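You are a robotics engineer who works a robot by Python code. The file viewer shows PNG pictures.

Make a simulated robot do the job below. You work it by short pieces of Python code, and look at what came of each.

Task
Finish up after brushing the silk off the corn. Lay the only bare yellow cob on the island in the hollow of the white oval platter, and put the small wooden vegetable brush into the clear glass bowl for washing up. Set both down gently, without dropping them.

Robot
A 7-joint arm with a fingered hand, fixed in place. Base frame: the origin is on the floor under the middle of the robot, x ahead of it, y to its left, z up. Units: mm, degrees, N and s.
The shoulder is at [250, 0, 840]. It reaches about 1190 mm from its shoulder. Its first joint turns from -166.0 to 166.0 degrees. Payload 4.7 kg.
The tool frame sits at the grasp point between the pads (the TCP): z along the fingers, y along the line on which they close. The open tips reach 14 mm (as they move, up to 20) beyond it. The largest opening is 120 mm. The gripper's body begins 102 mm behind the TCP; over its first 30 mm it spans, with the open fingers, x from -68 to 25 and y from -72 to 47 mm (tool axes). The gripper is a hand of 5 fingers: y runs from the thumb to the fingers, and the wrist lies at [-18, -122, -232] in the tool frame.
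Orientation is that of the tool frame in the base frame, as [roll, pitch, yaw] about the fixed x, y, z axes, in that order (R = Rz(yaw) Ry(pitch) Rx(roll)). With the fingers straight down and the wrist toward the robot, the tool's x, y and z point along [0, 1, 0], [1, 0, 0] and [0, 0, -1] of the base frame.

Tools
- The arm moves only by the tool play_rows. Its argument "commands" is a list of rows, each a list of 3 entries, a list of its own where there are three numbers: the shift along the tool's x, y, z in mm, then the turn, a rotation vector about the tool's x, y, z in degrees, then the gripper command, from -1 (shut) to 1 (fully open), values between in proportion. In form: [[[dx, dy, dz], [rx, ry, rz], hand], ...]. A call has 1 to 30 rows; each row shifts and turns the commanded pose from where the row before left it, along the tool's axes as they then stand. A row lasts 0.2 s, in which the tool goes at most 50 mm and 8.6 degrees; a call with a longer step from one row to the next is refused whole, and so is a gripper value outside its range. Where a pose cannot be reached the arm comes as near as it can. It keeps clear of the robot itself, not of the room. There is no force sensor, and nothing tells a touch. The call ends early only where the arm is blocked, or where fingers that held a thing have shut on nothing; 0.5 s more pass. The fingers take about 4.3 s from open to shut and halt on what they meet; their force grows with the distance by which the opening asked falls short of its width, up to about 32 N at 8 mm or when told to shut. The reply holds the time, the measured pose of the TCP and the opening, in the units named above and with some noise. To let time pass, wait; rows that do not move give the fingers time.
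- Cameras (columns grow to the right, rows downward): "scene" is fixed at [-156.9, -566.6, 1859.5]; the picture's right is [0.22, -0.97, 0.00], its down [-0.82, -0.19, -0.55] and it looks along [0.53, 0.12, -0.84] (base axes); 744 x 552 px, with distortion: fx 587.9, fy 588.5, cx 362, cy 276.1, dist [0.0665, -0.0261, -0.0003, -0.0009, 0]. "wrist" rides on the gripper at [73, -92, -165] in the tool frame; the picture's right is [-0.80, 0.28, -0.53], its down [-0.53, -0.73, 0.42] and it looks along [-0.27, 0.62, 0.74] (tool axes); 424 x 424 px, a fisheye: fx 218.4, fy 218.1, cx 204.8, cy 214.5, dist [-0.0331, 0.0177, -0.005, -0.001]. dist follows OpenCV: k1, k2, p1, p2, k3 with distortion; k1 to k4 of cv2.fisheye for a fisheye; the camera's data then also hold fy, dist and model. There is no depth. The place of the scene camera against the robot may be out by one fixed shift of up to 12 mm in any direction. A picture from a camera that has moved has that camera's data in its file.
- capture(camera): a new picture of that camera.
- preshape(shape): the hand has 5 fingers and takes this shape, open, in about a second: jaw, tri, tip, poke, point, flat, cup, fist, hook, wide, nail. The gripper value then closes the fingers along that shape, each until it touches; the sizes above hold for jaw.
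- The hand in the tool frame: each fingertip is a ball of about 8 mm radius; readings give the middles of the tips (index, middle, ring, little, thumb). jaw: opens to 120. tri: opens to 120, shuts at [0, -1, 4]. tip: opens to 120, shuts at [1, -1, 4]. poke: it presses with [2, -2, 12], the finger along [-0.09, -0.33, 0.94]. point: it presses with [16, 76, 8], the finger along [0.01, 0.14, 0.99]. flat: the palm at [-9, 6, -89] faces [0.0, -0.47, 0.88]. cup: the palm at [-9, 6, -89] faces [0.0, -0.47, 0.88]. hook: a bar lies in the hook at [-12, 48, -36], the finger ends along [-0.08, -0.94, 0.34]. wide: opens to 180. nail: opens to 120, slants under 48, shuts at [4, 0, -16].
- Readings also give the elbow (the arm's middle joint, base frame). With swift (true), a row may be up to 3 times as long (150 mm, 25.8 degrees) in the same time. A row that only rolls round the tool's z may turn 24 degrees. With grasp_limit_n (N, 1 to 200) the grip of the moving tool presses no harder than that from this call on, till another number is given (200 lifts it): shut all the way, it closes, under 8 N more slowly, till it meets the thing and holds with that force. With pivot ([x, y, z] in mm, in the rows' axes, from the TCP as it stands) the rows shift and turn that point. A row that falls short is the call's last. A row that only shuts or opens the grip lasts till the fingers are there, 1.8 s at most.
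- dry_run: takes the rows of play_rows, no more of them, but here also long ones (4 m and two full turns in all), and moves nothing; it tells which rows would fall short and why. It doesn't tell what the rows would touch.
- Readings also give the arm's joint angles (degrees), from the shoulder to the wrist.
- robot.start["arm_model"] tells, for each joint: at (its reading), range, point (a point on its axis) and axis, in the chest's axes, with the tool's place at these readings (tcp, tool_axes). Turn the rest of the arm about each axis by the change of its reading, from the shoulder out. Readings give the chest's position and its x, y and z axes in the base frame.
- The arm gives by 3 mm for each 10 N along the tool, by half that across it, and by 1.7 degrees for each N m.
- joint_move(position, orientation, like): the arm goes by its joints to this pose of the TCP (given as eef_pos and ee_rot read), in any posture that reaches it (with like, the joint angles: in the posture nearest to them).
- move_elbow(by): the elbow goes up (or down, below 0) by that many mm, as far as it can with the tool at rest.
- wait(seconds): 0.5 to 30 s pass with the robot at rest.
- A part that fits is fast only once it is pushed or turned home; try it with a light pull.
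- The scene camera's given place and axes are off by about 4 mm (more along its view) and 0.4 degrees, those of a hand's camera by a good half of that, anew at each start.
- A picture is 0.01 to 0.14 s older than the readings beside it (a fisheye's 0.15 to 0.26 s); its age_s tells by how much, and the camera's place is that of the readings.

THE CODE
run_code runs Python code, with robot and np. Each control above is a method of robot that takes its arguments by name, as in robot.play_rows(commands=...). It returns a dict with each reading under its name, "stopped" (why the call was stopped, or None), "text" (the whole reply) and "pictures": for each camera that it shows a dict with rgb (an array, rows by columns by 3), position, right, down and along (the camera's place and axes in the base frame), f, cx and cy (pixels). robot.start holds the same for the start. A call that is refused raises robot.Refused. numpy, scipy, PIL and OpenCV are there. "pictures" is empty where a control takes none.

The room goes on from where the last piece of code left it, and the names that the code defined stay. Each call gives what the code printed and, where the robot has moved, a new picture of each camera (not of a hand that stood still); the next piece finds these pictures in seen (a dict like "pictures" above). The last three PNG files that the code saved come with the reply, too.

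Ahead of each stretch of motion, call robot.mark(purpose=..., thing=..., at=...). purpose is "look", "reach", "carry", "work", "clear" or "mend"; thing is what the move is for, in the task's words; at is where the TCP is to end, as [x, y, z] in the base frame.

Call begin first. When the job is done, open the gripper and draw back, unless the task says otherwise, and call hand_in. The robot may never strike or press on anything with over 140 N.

Request:
begin()

```text
The code runs in /workdir/runs/start0.
time_s: 0.0
eef_pos: [574.1, -124.3, 1211.5]
ee_rot: [-180.0, 0.0, 90.0]
grip_width: 119.6
shape: jaw
fingertips: [[7.9, 67.7, 3.7], [-13.3, 67.6, 5.1], [-33.1, 69.0, -0.6], [-50.3, 67.1, -21.9], [0.3, -68.7, 3.0]]
joint angles: [35.1, -27.6, 6.0, 97.6, 21.2, 73.5, -35.6]
elbow: [116.6, 94.6, 1295.9]
chest position: [250.3, -0.6, 839.7]
chest axes: [[1.0, 0.0, -0.0001], [0.0, 1.0, 0.0], [0.0001, 0.0, 1.0]]
at 0 s; pictures: scene, wrist
```

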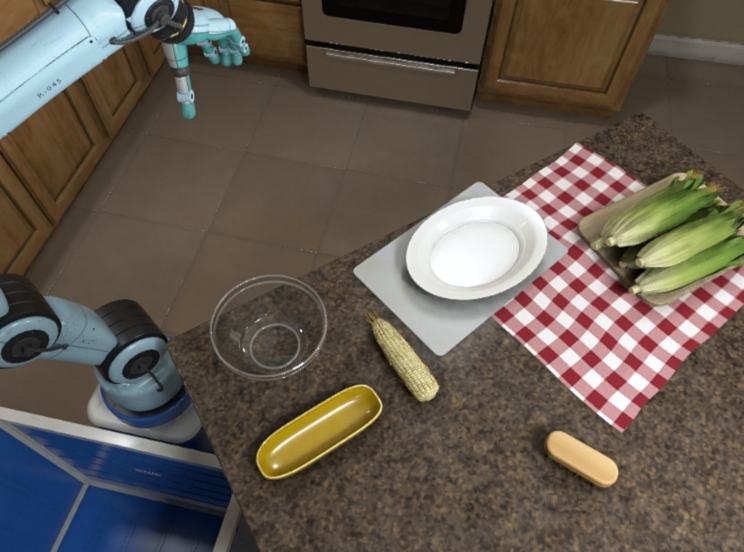

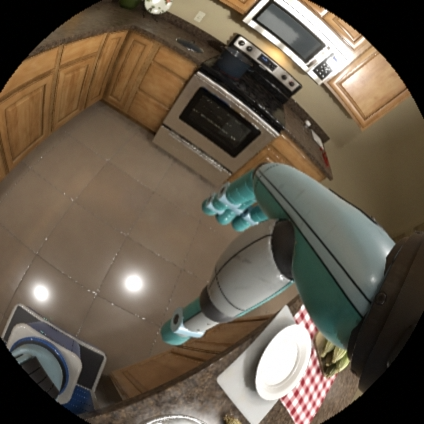

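```python
import cv2, numpy as np
from PIL import Image
st=robot.start
for k,v in st.items():
    if k!='pictures': print(k,v)
for c,p in st['pictures'].items():
    print(c,{k:v for k,v in p.items() if k!='rgb'})
def crop(p,box,s,name):
    im=Image.fromarray(p['rgb']).crop(box)
    im=im.resize((im.width*s,im.height*s),Image.BICUBIC); im.save(name)
S0=st['pictures']['scene'];W0=st['pictures']['wrist']
crop(S0,(190,170,590,490),3,'a.png')
crop(S0,(520,400,650,510),7,'b.png')
crop(W0,(100,270,400,424),4,'c.png')
```

```text
stopped None
text time_s: 0.0
eef_pos: [574.1, -124.3, 1211.5]
ee_rot: [-180.0, 0.0, 90.0]
grip_width: 119.6
shape: jaw
fingertips: [[7.9, 67.7, 3.7], [-13.3, 67.6, 5.1], [-33.1, 69.0, -0.6], [-50.3, 67.1, -21.9], [0.3, -68.7, 3.0]]
joint angles: [35.1, -27.6, 6.0, 97.6, 21.2, 73.5, -35.6]
elbow: [116.6, 94.6, 1295.9]
chest position: [250.3, -0.6, 839.7]
chest axes: [[1.0, 0.0, -0.0001], [0.0, 1.0, 0.0], [0.0001, 0.0, 1.0]]
time_s 0.0
eef_pos [574.1, -124.3, 1211.5]
ee_rot [-180.0, 0.0, 90.0]
grip_width 119.6
shape jaw
fingertips [[7.9, 67.7, 3.7], [-13.3, 67.6, 5.1], [-33.1, 69.0, -0.6], [-50.3, 67.1, -21.9], [0.3, -68.7, 3.0]]
joint angles [35.1, -27.6, 6.0, 97.6, 21.2, 73.5, -35.6]
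elbow [116.6, 94.6, 1295.9]
chest position [250.3, -0.6, 839.7]
chest axes [[1.0, 0.0, -0.0001], [0.0, 1.0, 0.0], [0.0001, 0.0, 1.0]]
arm_model {'at': [35.13, -27.55, 5.96, 97.57, 21.21, 73.48, -35.62], 'range': [[-164.0, 164.0], [-84.0, 118.0], [-26.0, 95.0], [2.0, 147.0], [-164.0, 164.0], [-115.0, 115.0], [-172.0, 172.0]], 'point': [[-0.1, 0.0, -159.9], [-0.1, 0.0, 0.1], [-92.3, 64.9, 216.2], [-133.3, 93.7, 458.6], [-32.0, 22.4, 533.4], [201.3, -141.8, 604.6], [243.5, -141.7, 548.7]], 'axis': [[0.0001, 0.0, -1.0], [0.5754, 0.8178, 0.0001], [0.5754, 0.8178, 0.0001], [0.5754, 0.8178, 0.0001], [0.7935, -0.5583, 0.2423], [0.4648, 0.8129, 0.351], [0.6023, 0.0003, -0.7982]], 'slides': [False, False, False, False, False, False, False], 'tcp': [323.9, -123.8, 372.4], 'tool_axes': [[-0.0001, 1.0, 0.0003], [1.0, 0.0001, 0.0007], [0.0007, 0.0003, -1.0]]}
scene {'position': array([-156.9, -566.6, 1859.5]), 'right': array([ 0.2227, -0.9749,  0.    ]), 'down': array([-0.8174, -0.1867, -0.545 ]), 'along': array([ 0.5314,  0.1214, -0.8384]), 'f': 587.9, 'cx': 362.0, 'cy': 276.1, 'fy': 588.5, 'dist': array([ 0.0665, -0.0261, -0.0003, -0.0009,  0.    ]), 'model': 'radial', 'age_s': 0.081}
wrist {'position': array([ 481.4,  -50.9, 1376.2]), 'right': array([ 0.2778, -0.8041,  0.5256]), 'down': array([-0.7326, -0.5313, -0.4254]), 'along': array([ 0.6214, -0.2669, -0.7366]), 'f': 218.4, 'cx': 204.8, 'cy': 214.5, 'fy': 218.1, 'dist': array([-0.0331,  0.0177, -0.005 , -0.001 ]), 'model': 'fisheye', 'age_s': 0.184}
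at 0 s; pictures: a.png, b.png, c.png
```

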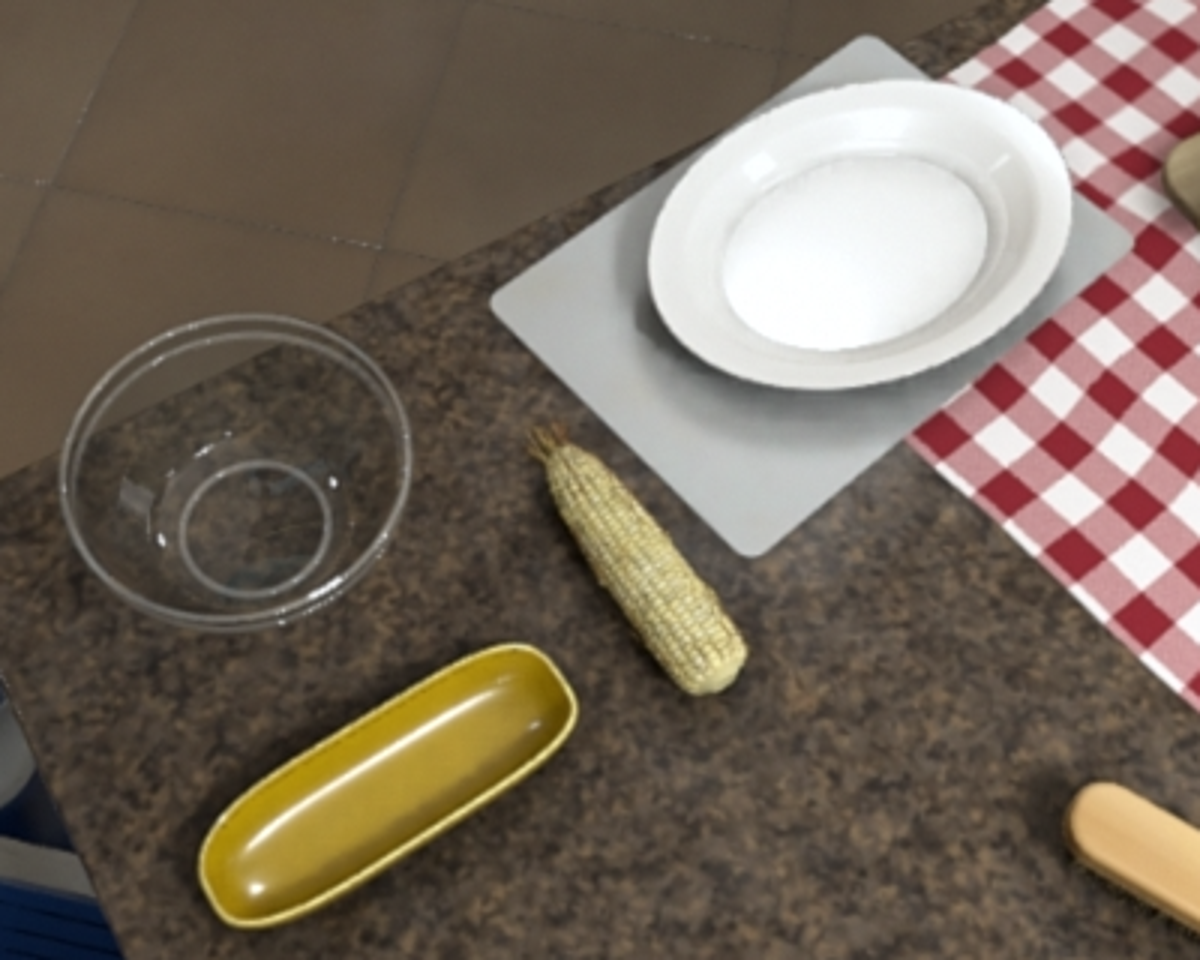

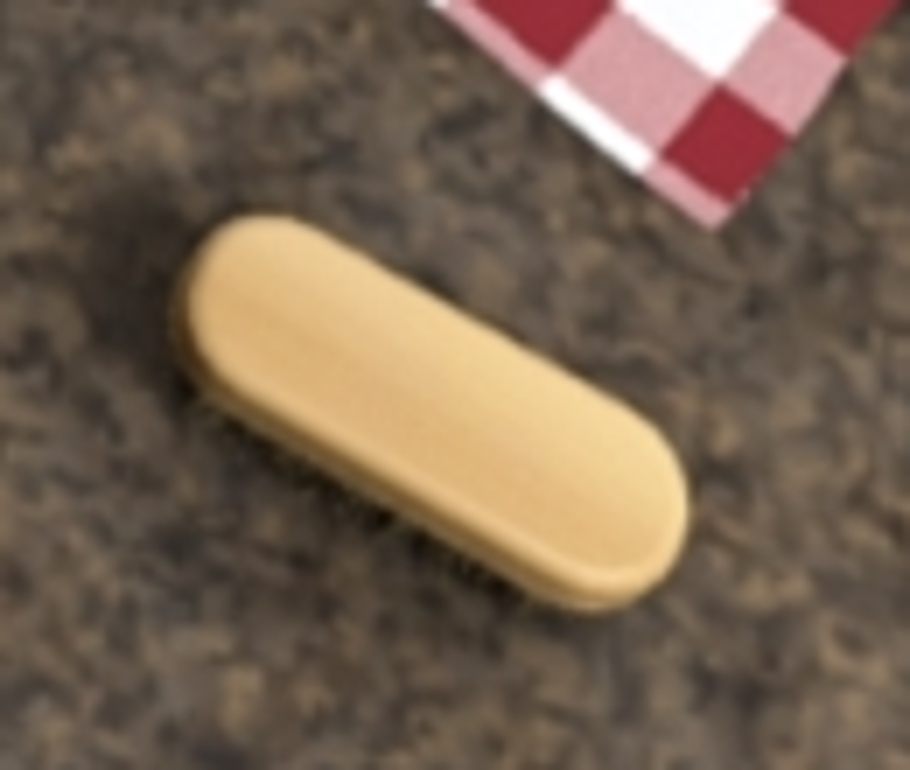

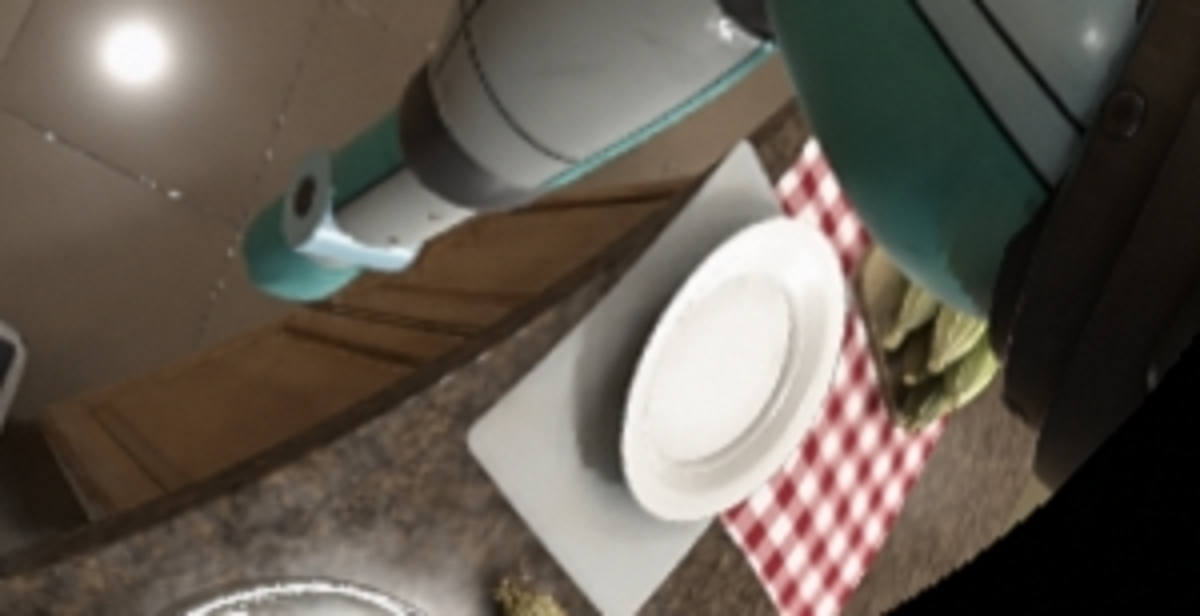

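```python
from scipy.spatial.transform import Rotation as Rot
from scipy.optimize import least_squares
np.set_printoptions(precision=1,suppress=True)
def KM(p): return np.array([[p['f'],0,p['cx']],[0,p['fy'],p['cy']],[0,0,1.]])
def RM(p): return np.array([p['right'],p['down'],p['along']]).T
def ray(p,uv):
    uv=np.array(uv,float).reshape(-1,1,2)
    if p['model']=='fisheye': n=cv2.fisheye.undistortPoints(uv,KM(p),np.array(p['dist'],float))
    else: n=cv2.undistortPoints(uv,KM(p),np.array(p['dist'],float))
    n=n.reshape(-1,2); d=np.c_[n,np.ones(len(n))]@RM(p).T
    d/=np.linalg.norm(d,axis=1)[:,None]
    return d
def onz(p,uv,z):
    d=ray(p,uv); o=np.array(p['position'])
    r=o+d*((z-o[2])/d[:,2])[:,None]
    return r[0] if len(r)==1 else r
def proj(p,X):
    X=np.array(X,float).reshape(-1,3); c=(X-p['position'])@RM(p)
    if p['model']=='fisheye':
        r=np.hypot(c[:,0],c[:,1]); th=np.arctan2(r,c[:,2]);k=p['dist']
        td=th*(1+k[0]*th**2+k[1]*th**4+k[2]*th**6+k[3]*th**8)
        return np.c_[p['f']*td*c[:,0]/r+p['cx'],p['fy']*td*c[:,1]/r+p['cy']]
    u,_=cv2.projectPoints(c,np.zeros(3),np.zeros(3),KM(p),np.array(p['dist'],float)); return u.reshape(-1,2)
def tri(obs):
    A=np.zeros((3,3));b=np.zeros(3)
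    for p,uv in obs:
        d=ray(p,uv)[0];M=np.eye(3)-np.outer(d,d);A+=M;b+=M@p['position']
    X=np.linalg.solve(A,b)
    return X,[np.linalg.norm(np.cross(X-p['position'],ray(p,uv)[0])).round(1) for p,uv in obs]
def A(x,y): return (190+(x+.5)/3-.5,170+(y+.5)/3-.5)
def B(x,y): return (520+(x+.5)/7-.5,400+(y+.5)/7-.5)
def C(x,y): return (100+(x+.5)/4-.5,270+(y+.5)/4-.5)
print(tri([(S0,A(491,302)),(W0,C(467,440))]))
print(tri([(S0,A(868,35)),(W0,C(747,140))]))
print(tri([(S0,(577,142)),(W0,C(812,138))]))
print(tri([(S0,A(908,439)),(W0,C(720,520))]))
print(tri([(S0,A(855,253)),(W0,C(718,368))]))
print(tri([(S0,A(548,435)),(W0,C(515,585))]))
```

```text
(array([ 454.5, -407.4,  904.9]), [np.float64(3.0), np.float64(3.0)])
(array([ 745.4, -620.2,  900.8]), [np.float64(0.2), np.float64(0.2)])
(array([ 839.2, -797.4,  895.5]), [np.float64(53.1), np.float64(53.1)])
(array([ 411.1, -680.9,  906.9]), [np.float64(3.7), np.float64(3.7)])
(array([ 544.6, -632.8,  904.9]), [np.float64(3.6), np.float64(3.6)])
(array([ 356.3, -466.5,  923.7]), [np.float64(2.8), np.float64(2.8)])
at 0 s; pictures: none, as the robot has not moved
```

```python
ZT=903
print('cob tip',onz(S0,A(560,450),ZT+20),'butt',onz(S0,A(722,680),ZT+22))
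print('cob sides',onz(S0,A(637,635),ZT+22),onz(S0,A(705,585),ZT+22))
print('platter rim',onz(S0,[A(648,270),A(1071,195),A(900,80),A(830,388)],ZT+30))
print('platter floor',onz(S0,[A(722,270),A(987,225),A(870,155),A(835,350)],ZT+8))
print('bowl base',onz(S0,[A(180,530),A(330,525),A(255,463),A(255,597)],ZT+5))
for h in (60,70,80,90,100): 
    r=onz(S0,[A(62,490),A(411,455),A(245,313),A(230,631)],ZT+h);print('bowl rim',h,r.mean(0),np.linalg.norm(r[0]-r[1]),np.linalg.norm(r[2]-r[3]))
print('brush',onz(S0,[B(205,255),B(675,555),B(475,315),B(390,470)],ZT+35))
print('dish',onz(S0,[A(215,900),A(565,670),A(360,715),A(420,840)],ZT+25))
print('island edge',onz(S0,[(167,342),(258,550),(300,275),(640,113),(743,188)],ZT))
print(proj(S0,np.array(st['eef_pos'])+np.array(st['fingertips'])@Rot.from_euler('xyz',st['ee_rot'],degrees=True).as_matrix().T))
crop(S0,(130,0,290,130),6,'a.png')
crop(S0,(350,295,460,415),8,'b.png')
crop(S0,(0,0,744,552),2,'c.png')
```

```text
cob tip [ 350.7 -477.3  923. ] butt [ 227.7 -595.8  925. ]
cob sides [ 243.3 -544.8  925. ] [ 282.1 -577.2  925. ]
platter rim [[ 485.5 -505.6  933. ]
 [ 605.  -763.4  933. ]
 [ 678.9 -644.5  933. ]
 [ 424.2 -629.7  933. ]]
platter floor [[ 511.5 -551.2  911. ]
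 [ 586.  -715.9  911. ]
 [ 627.7 -633.9  911. ]
 [ 466.5 -630.7  911. ]]
bowl base [[ 255.8 -266.6  908. ]
 [ 278.6 -352.6  908. ]
 [ 308.8 -296.3  908. ]
 [ 224.4 -323.1  908. ]]
bowl rim 60 [ 276.9 -303.4  963. ] 198.28615276292763 206.07243569343723
bowl rim 70 [ 272.  -306.4  973. ] 196.0743719178308 203.77380283573012
bowl rim 80 [ 267.2 -309.3  983. ] 193.86259107273406 201.47516997802305
bowl rim 90 [ 262.3 -312.2  993. ] 191.65081022763724 199.17653712031603
bowl rim 100 [ 257.5 -315.2 1003. ] 189.4390293825405 196.877904262609
brush [[ 200.  -787.2  938. ]
 [ 157.4 -887.7  938. ]
 [ 200.2 -845.8  938. ]
 [ 161.4 -828.3  938. ]]
dish [[  51.2 -359.5  928. ]
 [ 212.7 -509.6  928. ]
 [ 162.4 -405.4  928. ]
 [ 103.9 -454.7  928. ]]
island edge [[  233.9  -118.3   903. ]
 [  -53.6  -386.    903. ]
 [  425.   -310.2   903. ]
 [ 1032.6  -956.9   903. ]
 [  841.9 -1158.6   903. ]]
[[210.3  54.1]
 [222.2  56.8]
 [232.8  55.1]
 [239.8  46.3]
 [184.5 107.7]]
at 0 s; pictures: a.png, b.png, c.png
```

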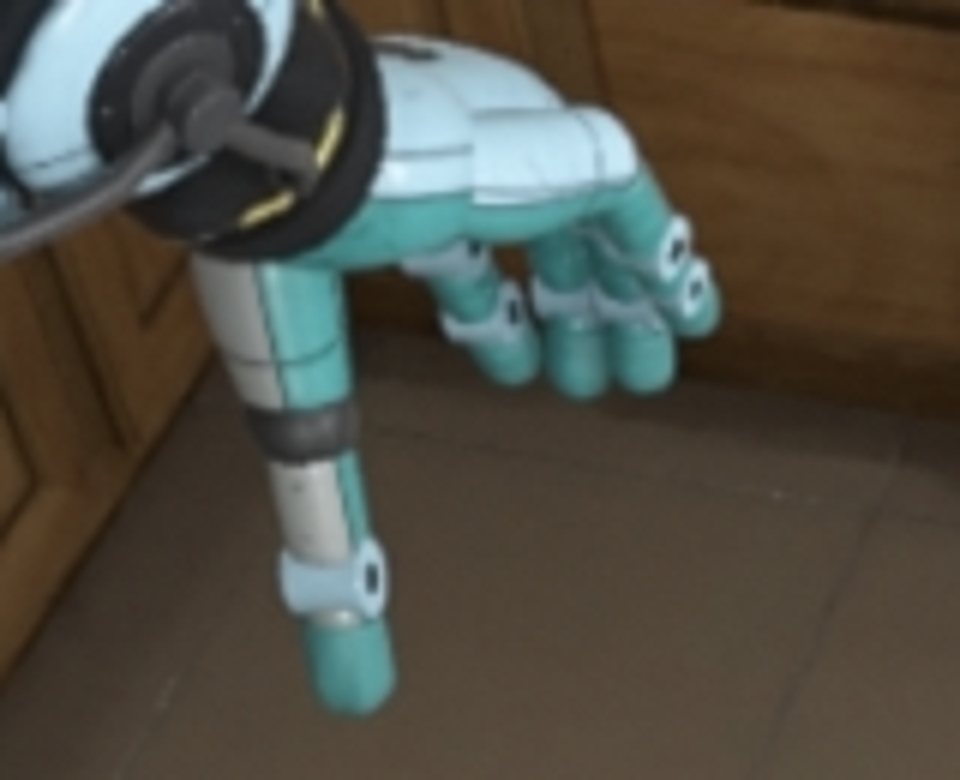

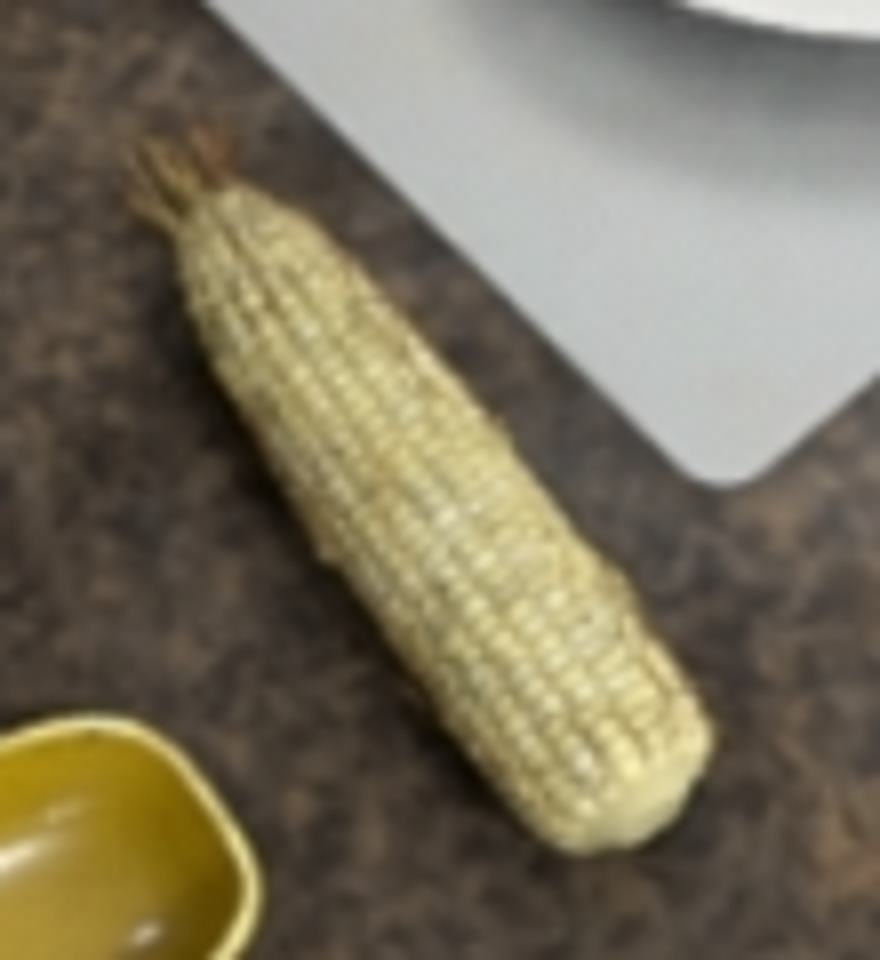

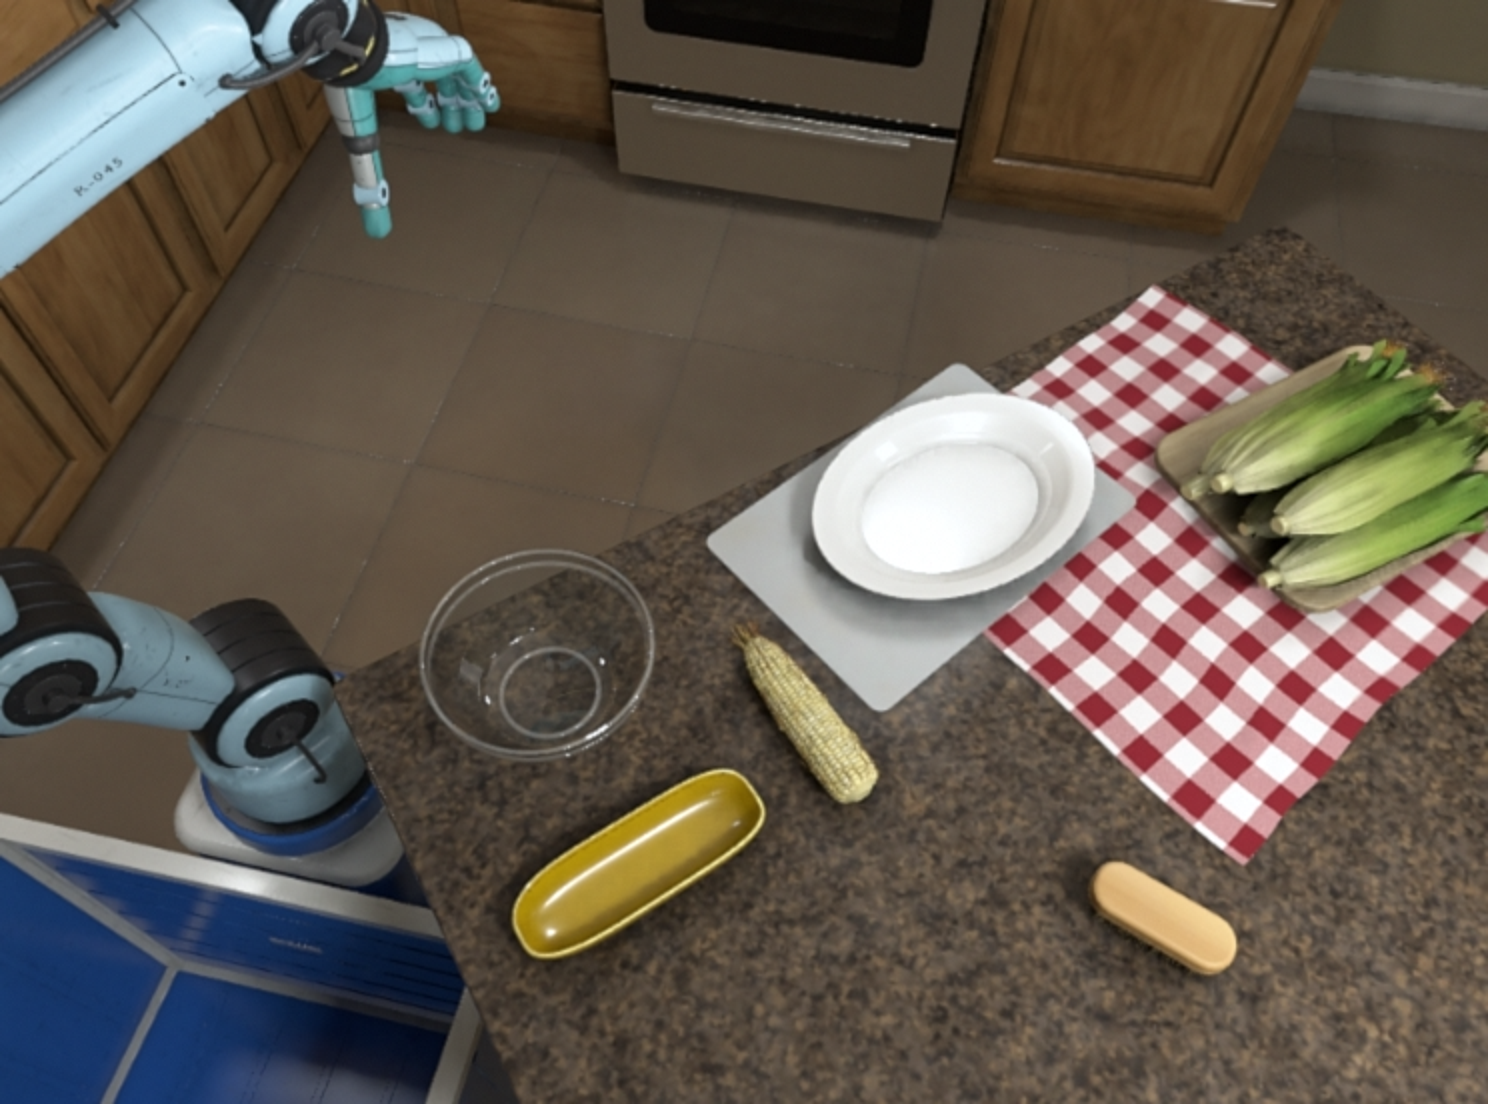

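```python
def Rof(e): return Rot.from_euler('xyz',e,degrees=True)
def Rdown(yaw): return Rof([180,0,yaw])
def tips(r): return np.array(r['eef_pos'])+Rof(r['ee_rot']).apply(np.array(r['fingertips']))
def D(x,y): return (130+(x+.5)/6-.5,(y+.5)/6-.5)
tipobs0=np.array([D(510,355),D(582,368),D(644,362),D(354,675)])
T0=tips(st)[[0,1,2,4]]
def shifted(p,s):
    q=dict(p);q['position']=np.array(p['position'])+s;return q
pairs=[(A(491,302),C(467,440)),(A(868,35),C(747,140)),(A(908,439),C(720,520)),(A(855,253),C(718,368))]
def res(s):
    q=shifted(S0,s); r=list((proj(q,T0)-tipobs0).ravel())
    for a,b in pairs:
        X,_=tri([(q,a),(W0,b)]); r+=list((proj(W0,X)[0]-b))
    return np.r_[r,s/8]
o=least_squares(res,np.zeros(3)); SH=o.x; print(SH,o.fun)
S=shifted(S0,SH)
for a,b in pairs: print(tri([(S,a),(W0,b)]))
ZT=903
print('cob tip',onz(S,A(560,450),ZT+20),'butt',onz(S,A(722,680),ZT+22))
rim=[A(648,270),A(1071,195),A(900,80),A(830,388),A(700,158),A(790,100),A(1010,106),A(1045,275),A(950,358),A(700,355)]
print(cv2.fitEllipse(onz(S,rim,ZT+30)[:,:2].astype(np.float32)))
fl=[A(722,270),A(987,225),A(870,155),A(835,350),A(770,190),A(960,180),A(940,310),A(750,325)]
print(cv2.fitEllipse(onz(S,fl,ZT+8)[:,:2].astype(np.float32)))

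am=st['arm_model'];CH=np.array([250.,0,840])
def fk(q):
    Rr=np.eye(3);t=np.zeros(3);pts=[]
    for i in range(7):
        a=np.array(am['axis'][i]);a=a/np.linalg.norm(a);p=np.array(am['point'][i])
        pts.append(Rr@p+t+CH)
        Ri=Rot.from_rotvec(a*np.radians(q[i]-am['at'][i])).as_matrix()
        t=t+Rr@(p-Ri@p);Rr=Rr@Ri
    return Rr@np.array(am['tcp'])+t+CH,Rr@np.array(am['tool_axes']).T,np.array(pts)
LO,HI=np.array(am['range']).T
def ik(P,Rt,q0):
    def f(q):
        p,Rm,_=fk(q); return np.r_[p-P,Rot.from_matrix(Rm@Rt.as_matrix().T).as_rotvec()*300,(q-q0)*0.02]
    o=least_squares(f,np.clip(q0,LO+.1,HI-.1),bounds=(LO,HI)); return o.x,np.linalg.norm(o.fun[:6])
def chain(wps,q):
    for (P0,y0),(P1,y1) in zip(wps[:-1],wps[1:]):
        for s in np.linspace(0,1,10)[1:]:
            q,e=ik(np.array(P0)*(1-s)+np.array(P1)*s,Rdown(y0*(1-s)+y1*s),q)
        print(P1,y1,q,round(e,1),fk(q)[2][3])
q0=np.array(st['joint angles'])
for yp in (-42,138):
    chain([(st['eef_pos'],90),([290,-533,930],44),([550,-630,1000],yp),([550,-630,940],yp),([185,-830,935],67),([272,-303,1050],60),([272,-303,945],60)],q0);print()
```

```text
[0.6 6.4 6.8] [-0.  -0.4 -0.2  0.   0.1 -0.6  0.6 -0.2  1.  -0.5  0.4 -0.3  1.1 -0.7
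  1.2 -0.9  0.1  0.8  0.8]
(array([ 454.7, -401.3,  912.6]), [np.float64(2.7), np.float64(2.7)])
(array([ 743.2, -613.3,  908.1]), [np.float64(1.6), np.float64(1.6)])
(array([ 412.2, -674.5,  912.1]), [np.float64(4.1), np.float64(4.1)])
(array([ 544.5, -626.1,  911.2]), [np.float64(4.5), np.float64(4.5)])
cob tip [ 355.  -470.2  923. ] butt [ 231.1 -589.6  925. ]
((556.656494140625, -627.3810424804688), (219.79661560058594, 301.7080383300781), 46.26272964477539)
((553.4922485351562, -627.3106689453125), (139.6712188720703, 192.12567138671875), 46.12968063354492)
[290, -533, 930] 44 [ 97.2 -10.7  23.8 102.   39.8  47.1 -74.4] 0.0 [ 243.4  -51.1 1307.4]
[550, -630, 1000] -42 [ 55.   13.   16.   71.6 -37.6  73.7  86.1] 0.0 [ 370.6 -172.5 1270.1]
[550, -630, 940] -42 [ 55.   12.5  19.5  75.5 -39.1  68.3  90.6] 0.0 [ 375.  -178.9 1262.2]
[185, -830, 935] 67 [103.   44.2   7.   40.2  36.7  82.9 -82.8] 0.0 [ 162.9 -376.5 1134.8]
[272, -303, 1050] 60 [109.8 -33.7  17.9 112.4  37.2  78.7 -85.8] 0.0 [ 304.5  151.3 1289.1]
[272, -303, 945] 60 [109.8 -35.6  24.5 121.2  39.7  68.1 -94.6] 0.0 [ 299.8  138.5 1285.7]

[290, -533, 930] 44 [ 97.2 -10.7  23.8 102.   39.8  47.1 -74.4] 0.0 [ 243.4  -51.1 1307.4]
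[550, -630, 1000] 138 [  72.5   35.5    6.5   48.3   33.   107.6 -115.3] 0.0 [ 351.1 -320.5 1191.5]
[550, -630, 940] 138 [  72.5   33.5   10.6   53.8   31.9  101.2 -119.5] 0.0 [ 350.6 -319.  1189.1]
[185, -830, 935] 67 [103.   44.8   5.3  41.4  36.7  82.8 -82.9] 0.0 [ 162.9 -376.4 1136.5]
[272, -303, 1050] 60 [109.8 -32.4  15.4 113.8  37.2  78.4 -86. ] 0.0 [ 304.5  151.3 1291.6]
[272, -303, 945] 60 [109.8 -34.1  22.  122.7  39.8  67.7 -94.9] 0.0 [ 299.5  137.6 1289.2]
at 0 s; pictures: none, as the robot has not moved
```

```python
from scipy.interpolate import CubicSpline, PchipInterpolator
cur={'P':np.array(st['eef_pos']),'R':Rof(st['ee_rot']),'g':1.0}
def gv(w): return float(np.clip(w/60-1,-1,1))
def mkrows(poses):
    P,Rr=cur['P'],cur['R'];rows=[]
    for p,r,g in poses:
        rows.append([[float(x) for x in Rr.inv().apply(np.array(p)-P)],[float(x) for x in (Rr.inv()*r).as_rotvec(degrees=True)],float(g)]);P,Rr=np.array(p),r
    return rows
def prof(n,a=0.25,b=0.3):
    t=(np.arange(n)+.5)/n; v=np.minimum(1,np.minimum(t/a,(1-t)/b)); return np.cumsum(v)/v.sum()
def bez(ctrl,m=400):
    c=np.array(ctrl,float);t=np.linspace(0,1,m)[:,None,None];c=np.repeat(c[None],m,0)
    while c.shape[1]>1: c=c[:,:-1]*(1-t)+c[:,1:]*t
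    return c[:,0]
def plan(ctrl,R1,g1,n,rw=(0,1),gw=(0,1),a=.25,b=.3):
    pts=bez([cur['P']]+list(ctrl));L=np.r_[0,np.cumsum(np.linalg.norm(np.diff(pts,axis=0),axis=1))]+np.arange(len(pts))*1e-9
    rv=(cur['R'].inv()*R1).as_rotvec();out=[]
    for s in prof(n,a,b):
        p=np.array([np.interp(s*L[-1],L,pts[:,k]) for k in range(3)])
        sr=np.clip((s-rw[0])/(rw[1]-rw[0]),0,1);sg=np.clip((s-gw[0])/(gw[1]-gw[0]),0,1)
        out.append((p,cur['R']*Rot.from_rotvec(rv*sr),cur['g']*(1-sg)+g1*sg))
    return out
def check(poses):
    rows=mkrows(poses)
    print('max step',max(np.linalg.norm(r[0]) for r in rows),max(np.linalg.norm(r[1]) for r in rows))
    d=robot.dry_run(commands=rows);print(d['text']);return d
def go(poses,**kw):
    global last
    last=robot.play_rows(commands=mkrows(poses),**kw)
    cur['P'],cur['R'],cur['g']=np.array(poses[-1][0]),poses[-1][1],poses[-1][2]
    print(last['text']);print('cmd',cur['P'],'stopped',last['stopped']);return last
pl=plan([[400,-400,1190],[288,-533,1120],[288,-533,1020]],Rdown(44),gv(80),18,rw=(0,.92))
d=check(pl);print({k:v for k,v in d.items() if k!='text'})
```

```text
max step 43.42117651873269 3.818953323903829
every row is in reach
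fingertips at the last pose, as now bent (base frame): [[340.0, -577.0, 1017.0], [326.0, -591.0, 1016.0], [312.0, -605.0, 1020.0], [298.0, -616.0, 1042.0], [240.0, -483.0, 1017.0]]
{'stopped': None, 'every row is in reach': '', 'fingertips at the last pose, as now bent (base frame)': [[340.0, -577.0, 1017.0], [326.0, -591.0, 1016.0], [312.0, -605.0, 1020.0], [298.0, -616.0, 1042.0], [240.0, -483.0, 1017.0]], 'pictures': {}}
at 0 s; pictures: scene, wrist
```

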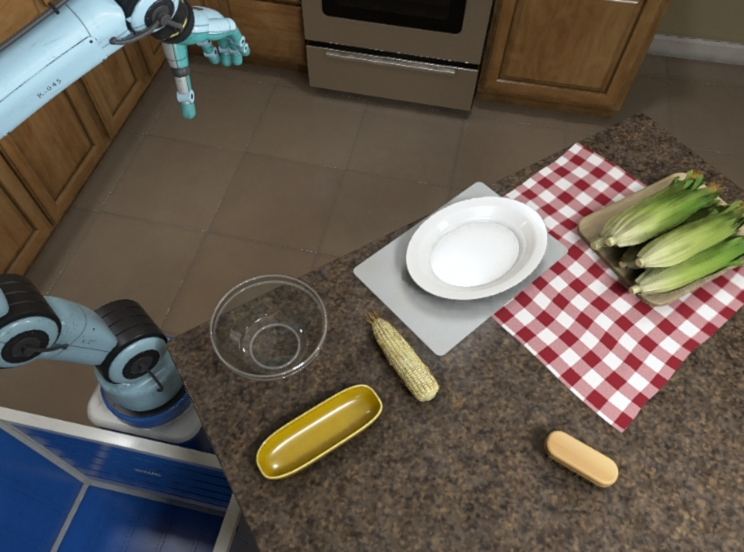

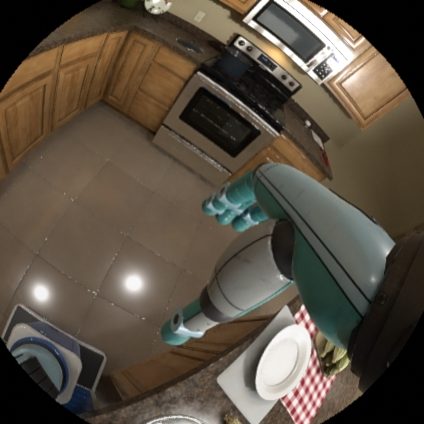

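```python
robot.mark(purpose="reach",thing="bare yellow cob",at=[288,-533,935])
go(pl)
```

```text
time_s: 4.1
eef_pos: [288.3, -533.2, 1018.7]
ee_rot: [-179.9, 0.1, 43.9]
grip_width: 81.5
shape: jaw
fingertips: [[6.7, 47.9, 4.6], [-12.6, 49.2, 4.5], [-31.4, 49.6, 0.6], [-50.5, 49.9, -13.9], [-0.6, -49.8, 4.3]]
joint angles: [97.4, -10.5, 18.4, 96.1, 34.4, 56.0, -65.9]
elbow: [246.8, -31.2, 1316.8]
joints allow a turn about the tool's z of: [190.0, -110.0]
chest position: [250.3, -0.7, 839.7]
chest axes: [[1.0, 0.0, -0.0001], [0.0, 1.0, 0.0001], [0.0001, -0.0001, 1.0]]
cmd [ 288. -533. 1020.] stopped None
at 4 s; pictures: scene, wrist
```

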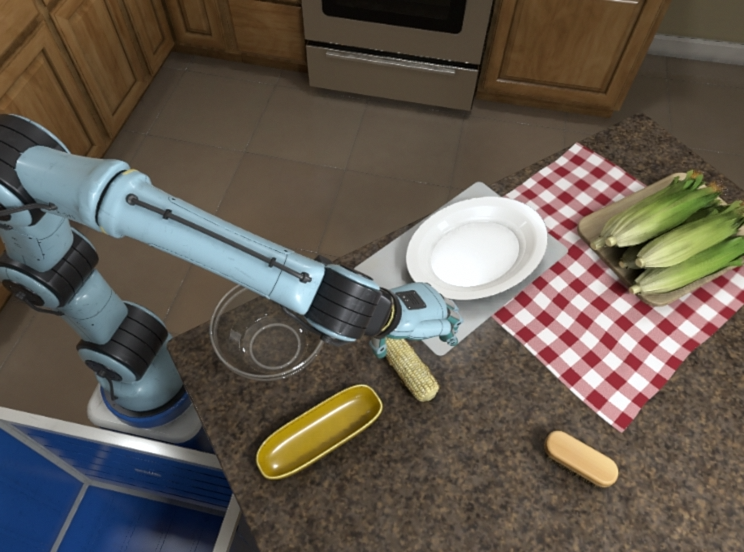

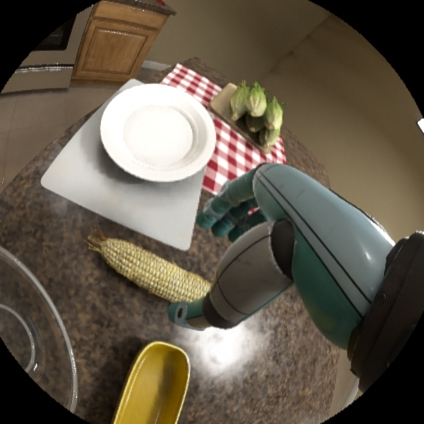

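```python
W1=seen['wrist'];S1=seen['scene'];r1=last
print({k:v for k,v in W1.items() if k!='rgb'})
crop(W1,(20,60,260,260),5,'a.png')
crop(W1,(70,200,270,380),6,'b.png')
crop(S0,(345,170,585,370),5,'c.png')
```

```text
{'position': array([ 276.9, -416.8, 1184.3]), 'right': array([-0.4, -0.8,  0.5]), 'down': array([-0.9,  0.2, -0.4]), 'along': array([ 0.2, -0.6, -0.7]), 'f': 218.4, 'cx': 204.8, 'cy': 214.5, 'fy': 218.1, 'dist': array([-0.,  0., -0., -0.]), 'model': 'fisheye', 'age_s': 0.183}
at 4 s; pictures: a.png, b.png, c.png
```

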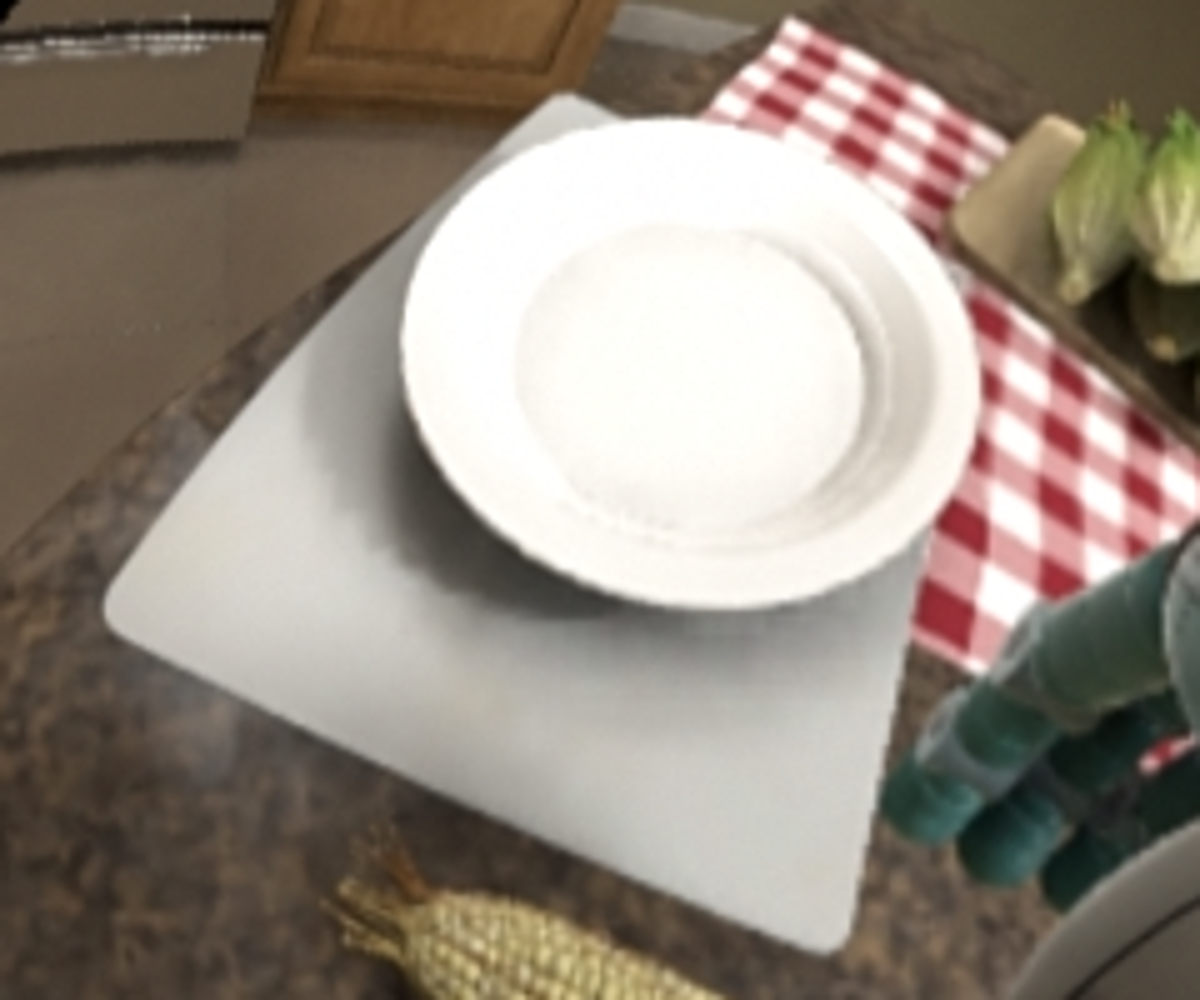

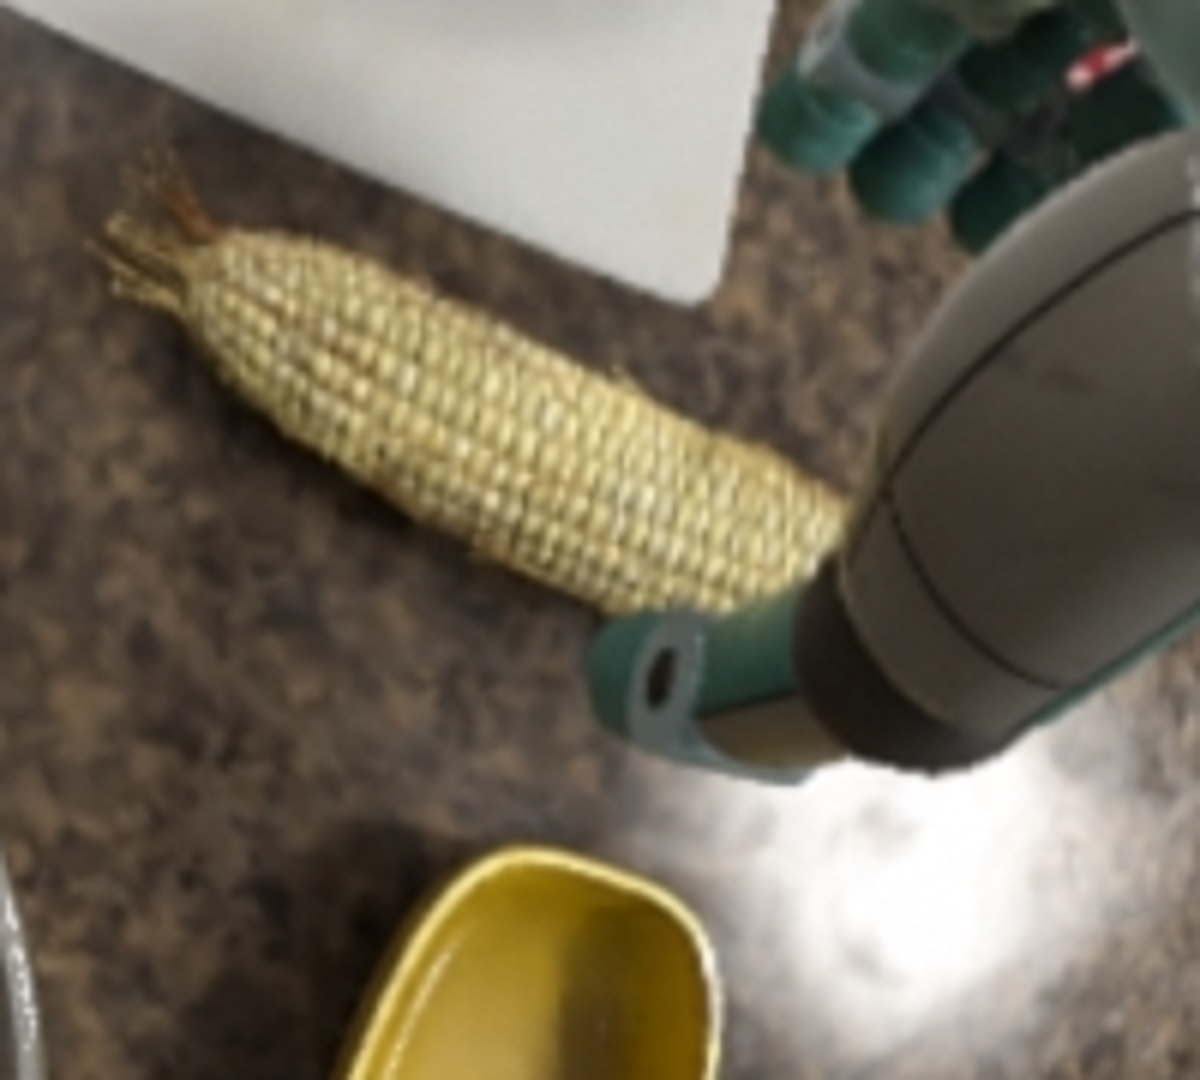

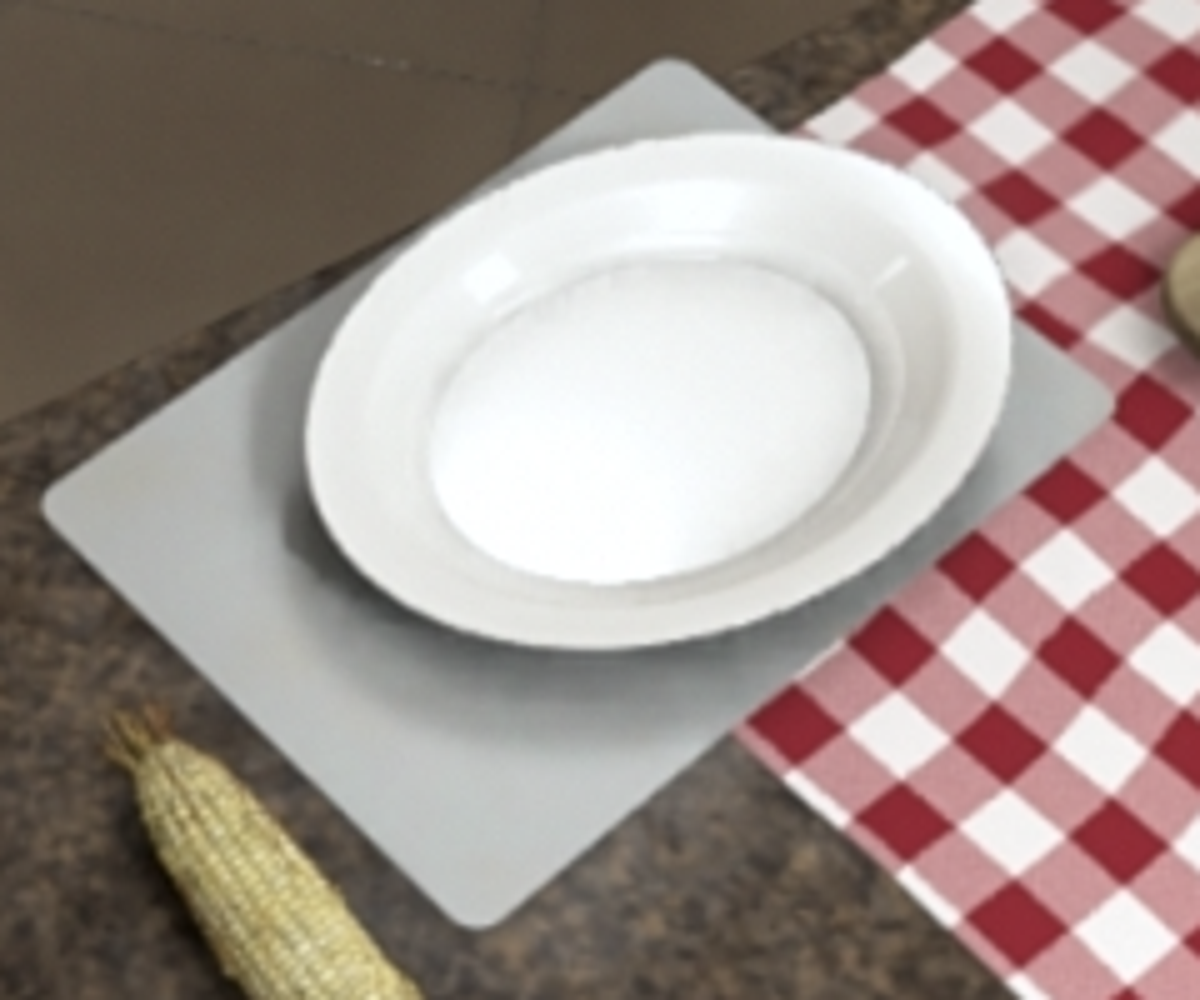

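```python
def cz(x0,y0,s): return lambda x,y:(x0+(x+.5)/s-.5,y0+(y+.5)/s-.5)
E=cz(20,60,5);F=cz(70,200,6);G=cz(345,170,5);Hh=cz(350,295,8)
feat=[{'S':G(42,503),'W0':C(467,440),'W1':E(104,616)},
      {'S':G(476,931),'W1':E(836,950)},
      {'S':G(670,56),'W0':C(747,140),'W1':E(564,92)},
      {'S':G(735,732),'W0':C(720,520),'W1':E(911,641)},
      {'S':(577,142.5),'W1':E(790,14)}]
for f in feat: print(tri([({'S':S,'W0':W0,'W1':W1}[k],v) for k,v in f.items()]))
print('tips in wrist',proj(W1,tips(r1)),F(808,122),F(900,170),F(640,675))
def adj(p,rv,s,local=False):
    q=dict(p);Rm=RM(p);R2=Rm@Rot.from_rotvec(np.radians(rv)).as_matrix()
    q['right'],q['down'],q['along']=R2.T
    q['position']=np.array(p['position'])+(Rm@s if local else s);return q
def cams(x): return {'S':adj(S0,x[0:3],x[3:6]),'W0':adj(W0,x[6:9],x[9:12],True),'W1':adj(W1,x[6:9],x[9:12],True)}
def res(x):
    c=cams(x);r=[x[0:3]/.3,x[3:6]/6,x[6:9]/.2,x[9:12]/1.7,(proj(c['S'],T0)-tipobs0).ravel()/.8]
    r.append((proj(c['W1'],tips(r1)[[0,1]])-np.array([F(808,122),F(900,170)])).ravel()/1.5)
    for i,f in enumerate(feat):
        X=np.r_[x[13+2*i:15+2*i],x[12]]
        for k,v in f.items(): r.append((proj(c[k],X)[0]-v)/.6)
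    return np.concatenate(r)
x0=np.r_[np.zeros(12),908,np.concatenate([onz(S,f['S'],908)[:2] for f in feat])]
o=least_squares(res,x0);XC=o.x;print(XC,np.sqrt(np.diag(np.linalg.inv(o.jac.T@o.jac)))[12],o.fun)
c=cams(XC)
print('cob tip',tri([(c['S'],Hh(200,200)),(c['W1'],F(195,272))]))
print('bump',tri([(c['S'],Hh(325,560)),(c['W1'],F(478,555))]),tri([(c['S'],Hh(505,425)),(c['W1'],F(620,372))]))
# cob axis from silhouettes
for z in (925,930,935):
  print(z)
  for nm,p,pts in (('S',c['S'],[Hh(215,375),Hh(295,505),Hh(400,655),Hh(500,800),Hh(360,270),Hh(470,395),Hh(570,530),Hh(685,680),Hh(655,812),Hh(200,200)]),('W',c['W1'],[F(285,432),F(420,520),F(560,590),F(380,262),F(510,328),F(690,415),F(820,485),F(195,272)])):
    X=onz(p,pts,z);print(nm,Rdown(44).inv().apply(X-[288,-533,z])[:,:2].round(1).tolist())
print('dish end',Rdown(44).inv().apply(tri([(c['S'],A(560,668)),(c['W1'],F(625,872))])[0]-[288,-533,908]))
def ellfit(obs,z0):
    def f(x):
        r=[]
        for p,pts in obs:
            X=onz(p,pts,x[5])[:,:2]-x[:2];a=np.radians(x[4]);u=X@[np.cos(a),np.sin(a)];v=X@[-np.sin(a),np.cos(a)]
            r+=list((np.hypot(u/x[2],v/x[3])-1)*x[3])
        return r
    o=least_squares(f,[550,-628,120,90,136,z0]);return o.x,o.fun
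print(ellfit([(c['S'],[G(305,440),G(1010,320),G(720,131),G(590,650),G(380,275),G(900,170),G(920,517),G(400,603)]),(c['W1'],[E(400,340),E(670,117),E(980,390),E(720,608),E(520,550),E(900,553),E(880,203),E(470,190)])],935))
print(ellfit([(c['S'],[G(430,450),G(871,375),G(680,257),G(605,583),G(500,320),G(820,290),G(790,505),G(480,545)]),(c['W1'],[E(516,370),E(680,226),E(863,375),E(700,533),E(570,480),E(820,470),E(810,270),E(560,275)])],915))
```

```text
(array([ 455. , -400.4,  914.1]), [np.float64(2.4), np.float64(3.0), np.float64(1.1)])
(array([ 317.5, -594.4,  906.1]), [np.float64(0.3), np.float64(0.3)])
(array([ 742.3, -610.3,  912.1]), [np.float64(2.3), np.float64(2.9), np.float64(2.7)])
(array([ 413.5, -672. ,  911.8]), [np.float64(4.0), np.float64(4.3), np.float64(3.3)])
(array([ 912.8, -811.7,  908.5]), [np.float64(4.3), np.float64(4.3)])
tips in wrist [[207.  218.8]
 [221.7 227.2]
 [237.  234.3]
 [258.4 237.9]
 [182.5 309. ]] (204.25, 219.91666666666666) (219.58333333333334, 227.91666666666666) (176.25, 312.0833333333333)
[   0.3   -0.2   -0.     0.8    2.4    0.5    0.1    0.2   -0.1    2.
   -0.7    0.7  914.8  456.4 -402.3  315.9 -592.8  742.3 -610.3  415.1
 -672.1  903.8 -807.8] 2.2435185313454937 [ 1.  -0.8 -0.1  0.1  0.4  0.1  0.3  0.9 -0.7  1.2 -0.4  0.4  0.  -0.3
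 -0.2  0.3  0.2 -0.5  0.4 -0.2  0.1 -0.1 -0.3  0.2  0.6  1.1  0.4 -0.5
 -0.8 -0.3 -0.  -0.4  0.2  0.3  0.4 -0.2  0.   0.1 -0.6  0.4 -0.9  0.7
  0.  -1.2  0.9 -0.6 -0.5 -0.9  0.9  1.3]
cob tip (array([ 343.8, -468.2,  945.4]), [np.float64(0.4), np.float64(0.4)])
bump (array([ 276.7, -511.6,  921.2]), [np.float64(0.3), np.float64(0.3)]) (array([ 301.8, -544.2,  951.2]), [np.float64(0.2), np.float64(0.2)])
925
S [[55.4, -21.6], [19.7, -23.3], [-21.5, -22.8], [-59.6, -22.6], [60.9, 20.1], [22.2, 24.0], [-16.1, 24.7], [-57.4, 26.1], [-78.4, 3.7], [94.7, -1.3]]
W [[54.3, -20.8], [21.7, -23.1], [-11.6, -22.6], [53.3, 23.0], [21.4, 25.4], [-24.9, 28.7], [-62.0, 28.6], [86.3, -1.4]]
930
S [[53.3, -23.0], [17.7, -24.7], [-23.2, -24.2], [-61.1, -24.0], [58.8, 18.5], [20.3, 22.4], [-17.8, 23.0], [-58.9, 24.4], [-79.8, 2.2], [92.4, -2.8]]
W [[54.6, -22.1], [22.6, -24.3], [-10.0, -23.9], [53.7, 20.8], [22.4, 23.2], [-23.0, 26.4], [-59.4, 26.3], [86.0, -3.1]]
935
S [[51.2, -24.5], [15.8, -26.1], [-24.9, -25.6], [-62.6, -25.4], [56.6, 16.8], [18.3, 20.7], [-19.5, 21.4], [-60.4, 22.7], [-81.2, 0.6], [90.1, -4.3]]
W [[55.0, -23.4], [23.6, -25.6], [-8.4, -25.2], [54.0, 18.6], [23.3, 21.0], [-21.2, 24.1], [-56.8, 24.0], [85.7, -4.8]]
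dish end [-34.6 -77.2 -44. ]
(array([ 546.3, -624.4,  148.3,  108.4,  138.3,  948.1]), array([ 0.8,  1.2, -0.2, -0.6,  0.6,  0.3, -0.9,  0.1, -0.5,  1.3,  1.1,
       -0.4,  0.2,  0.5, -2.1, -1.3]))
(array([ 544.3, -623.9,   95.6,   65.9,  137.6,  925.4]), array([-0.3,  1.4,  1.4,  0.9,  4.2,  0.6, -2. , -1.6, -0.8, -2.8,  0.9,
        2.6, -0.7, -1.1, -0.6, -2.3]))
at 4 s; pictures: none, as the robot has not moved
```

```python
Pg=np.array([288,-533,936.5])+Rdown(44).apply([3,-2,0]);print(Pg)
robot.mark(purpose="reach",thing="bare yellow cob",at=Pg.round(1).tolist())
pl=plan([Pg+[0,0,40],Pg],Rdown(45),gv(70),8,rw=(0,.5),gw=(0,.5),a=.25,b=.55)
pl+= [(Pg,Rdown(45),-1.0)]
go(pl,grasp_limit_n=15)
```

```text
[ 288.8 -529.5  936.5]
time_s: 8.1
eef_pos: [288.3, -529.6, 935.9]
ee_rot: [180.0, 0.1, 44.9]
grip_width: 37.3
shape: jaw
fingertips: [[6.8, 24.3, 5.2], [-13.0, 25.8, 3.8], [-33.5, 26.3, 0.2], [-51.3, 23.0, -13.8], [0.9, -29.0, 3.4]]
joint angles: [97.5, -11.4, 24.1, 101.6, 39.5, 48.3, -74.7]
elbow: [243.0, -45.2, 1307.7]
joints allow a turn about the tool's z of: [30.0, -130.0]
chest position: [250.3, -0.7, 839.7]
chest axes: [[1.0, 0.0, -0.0001], [0.0, 1.0, 0.0001], [0.0001, -0.0001, 1.0]]
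cmd [ 288.8 -529.5  936.5] stopped None
at 8 s; pictures: scene, wrist
```

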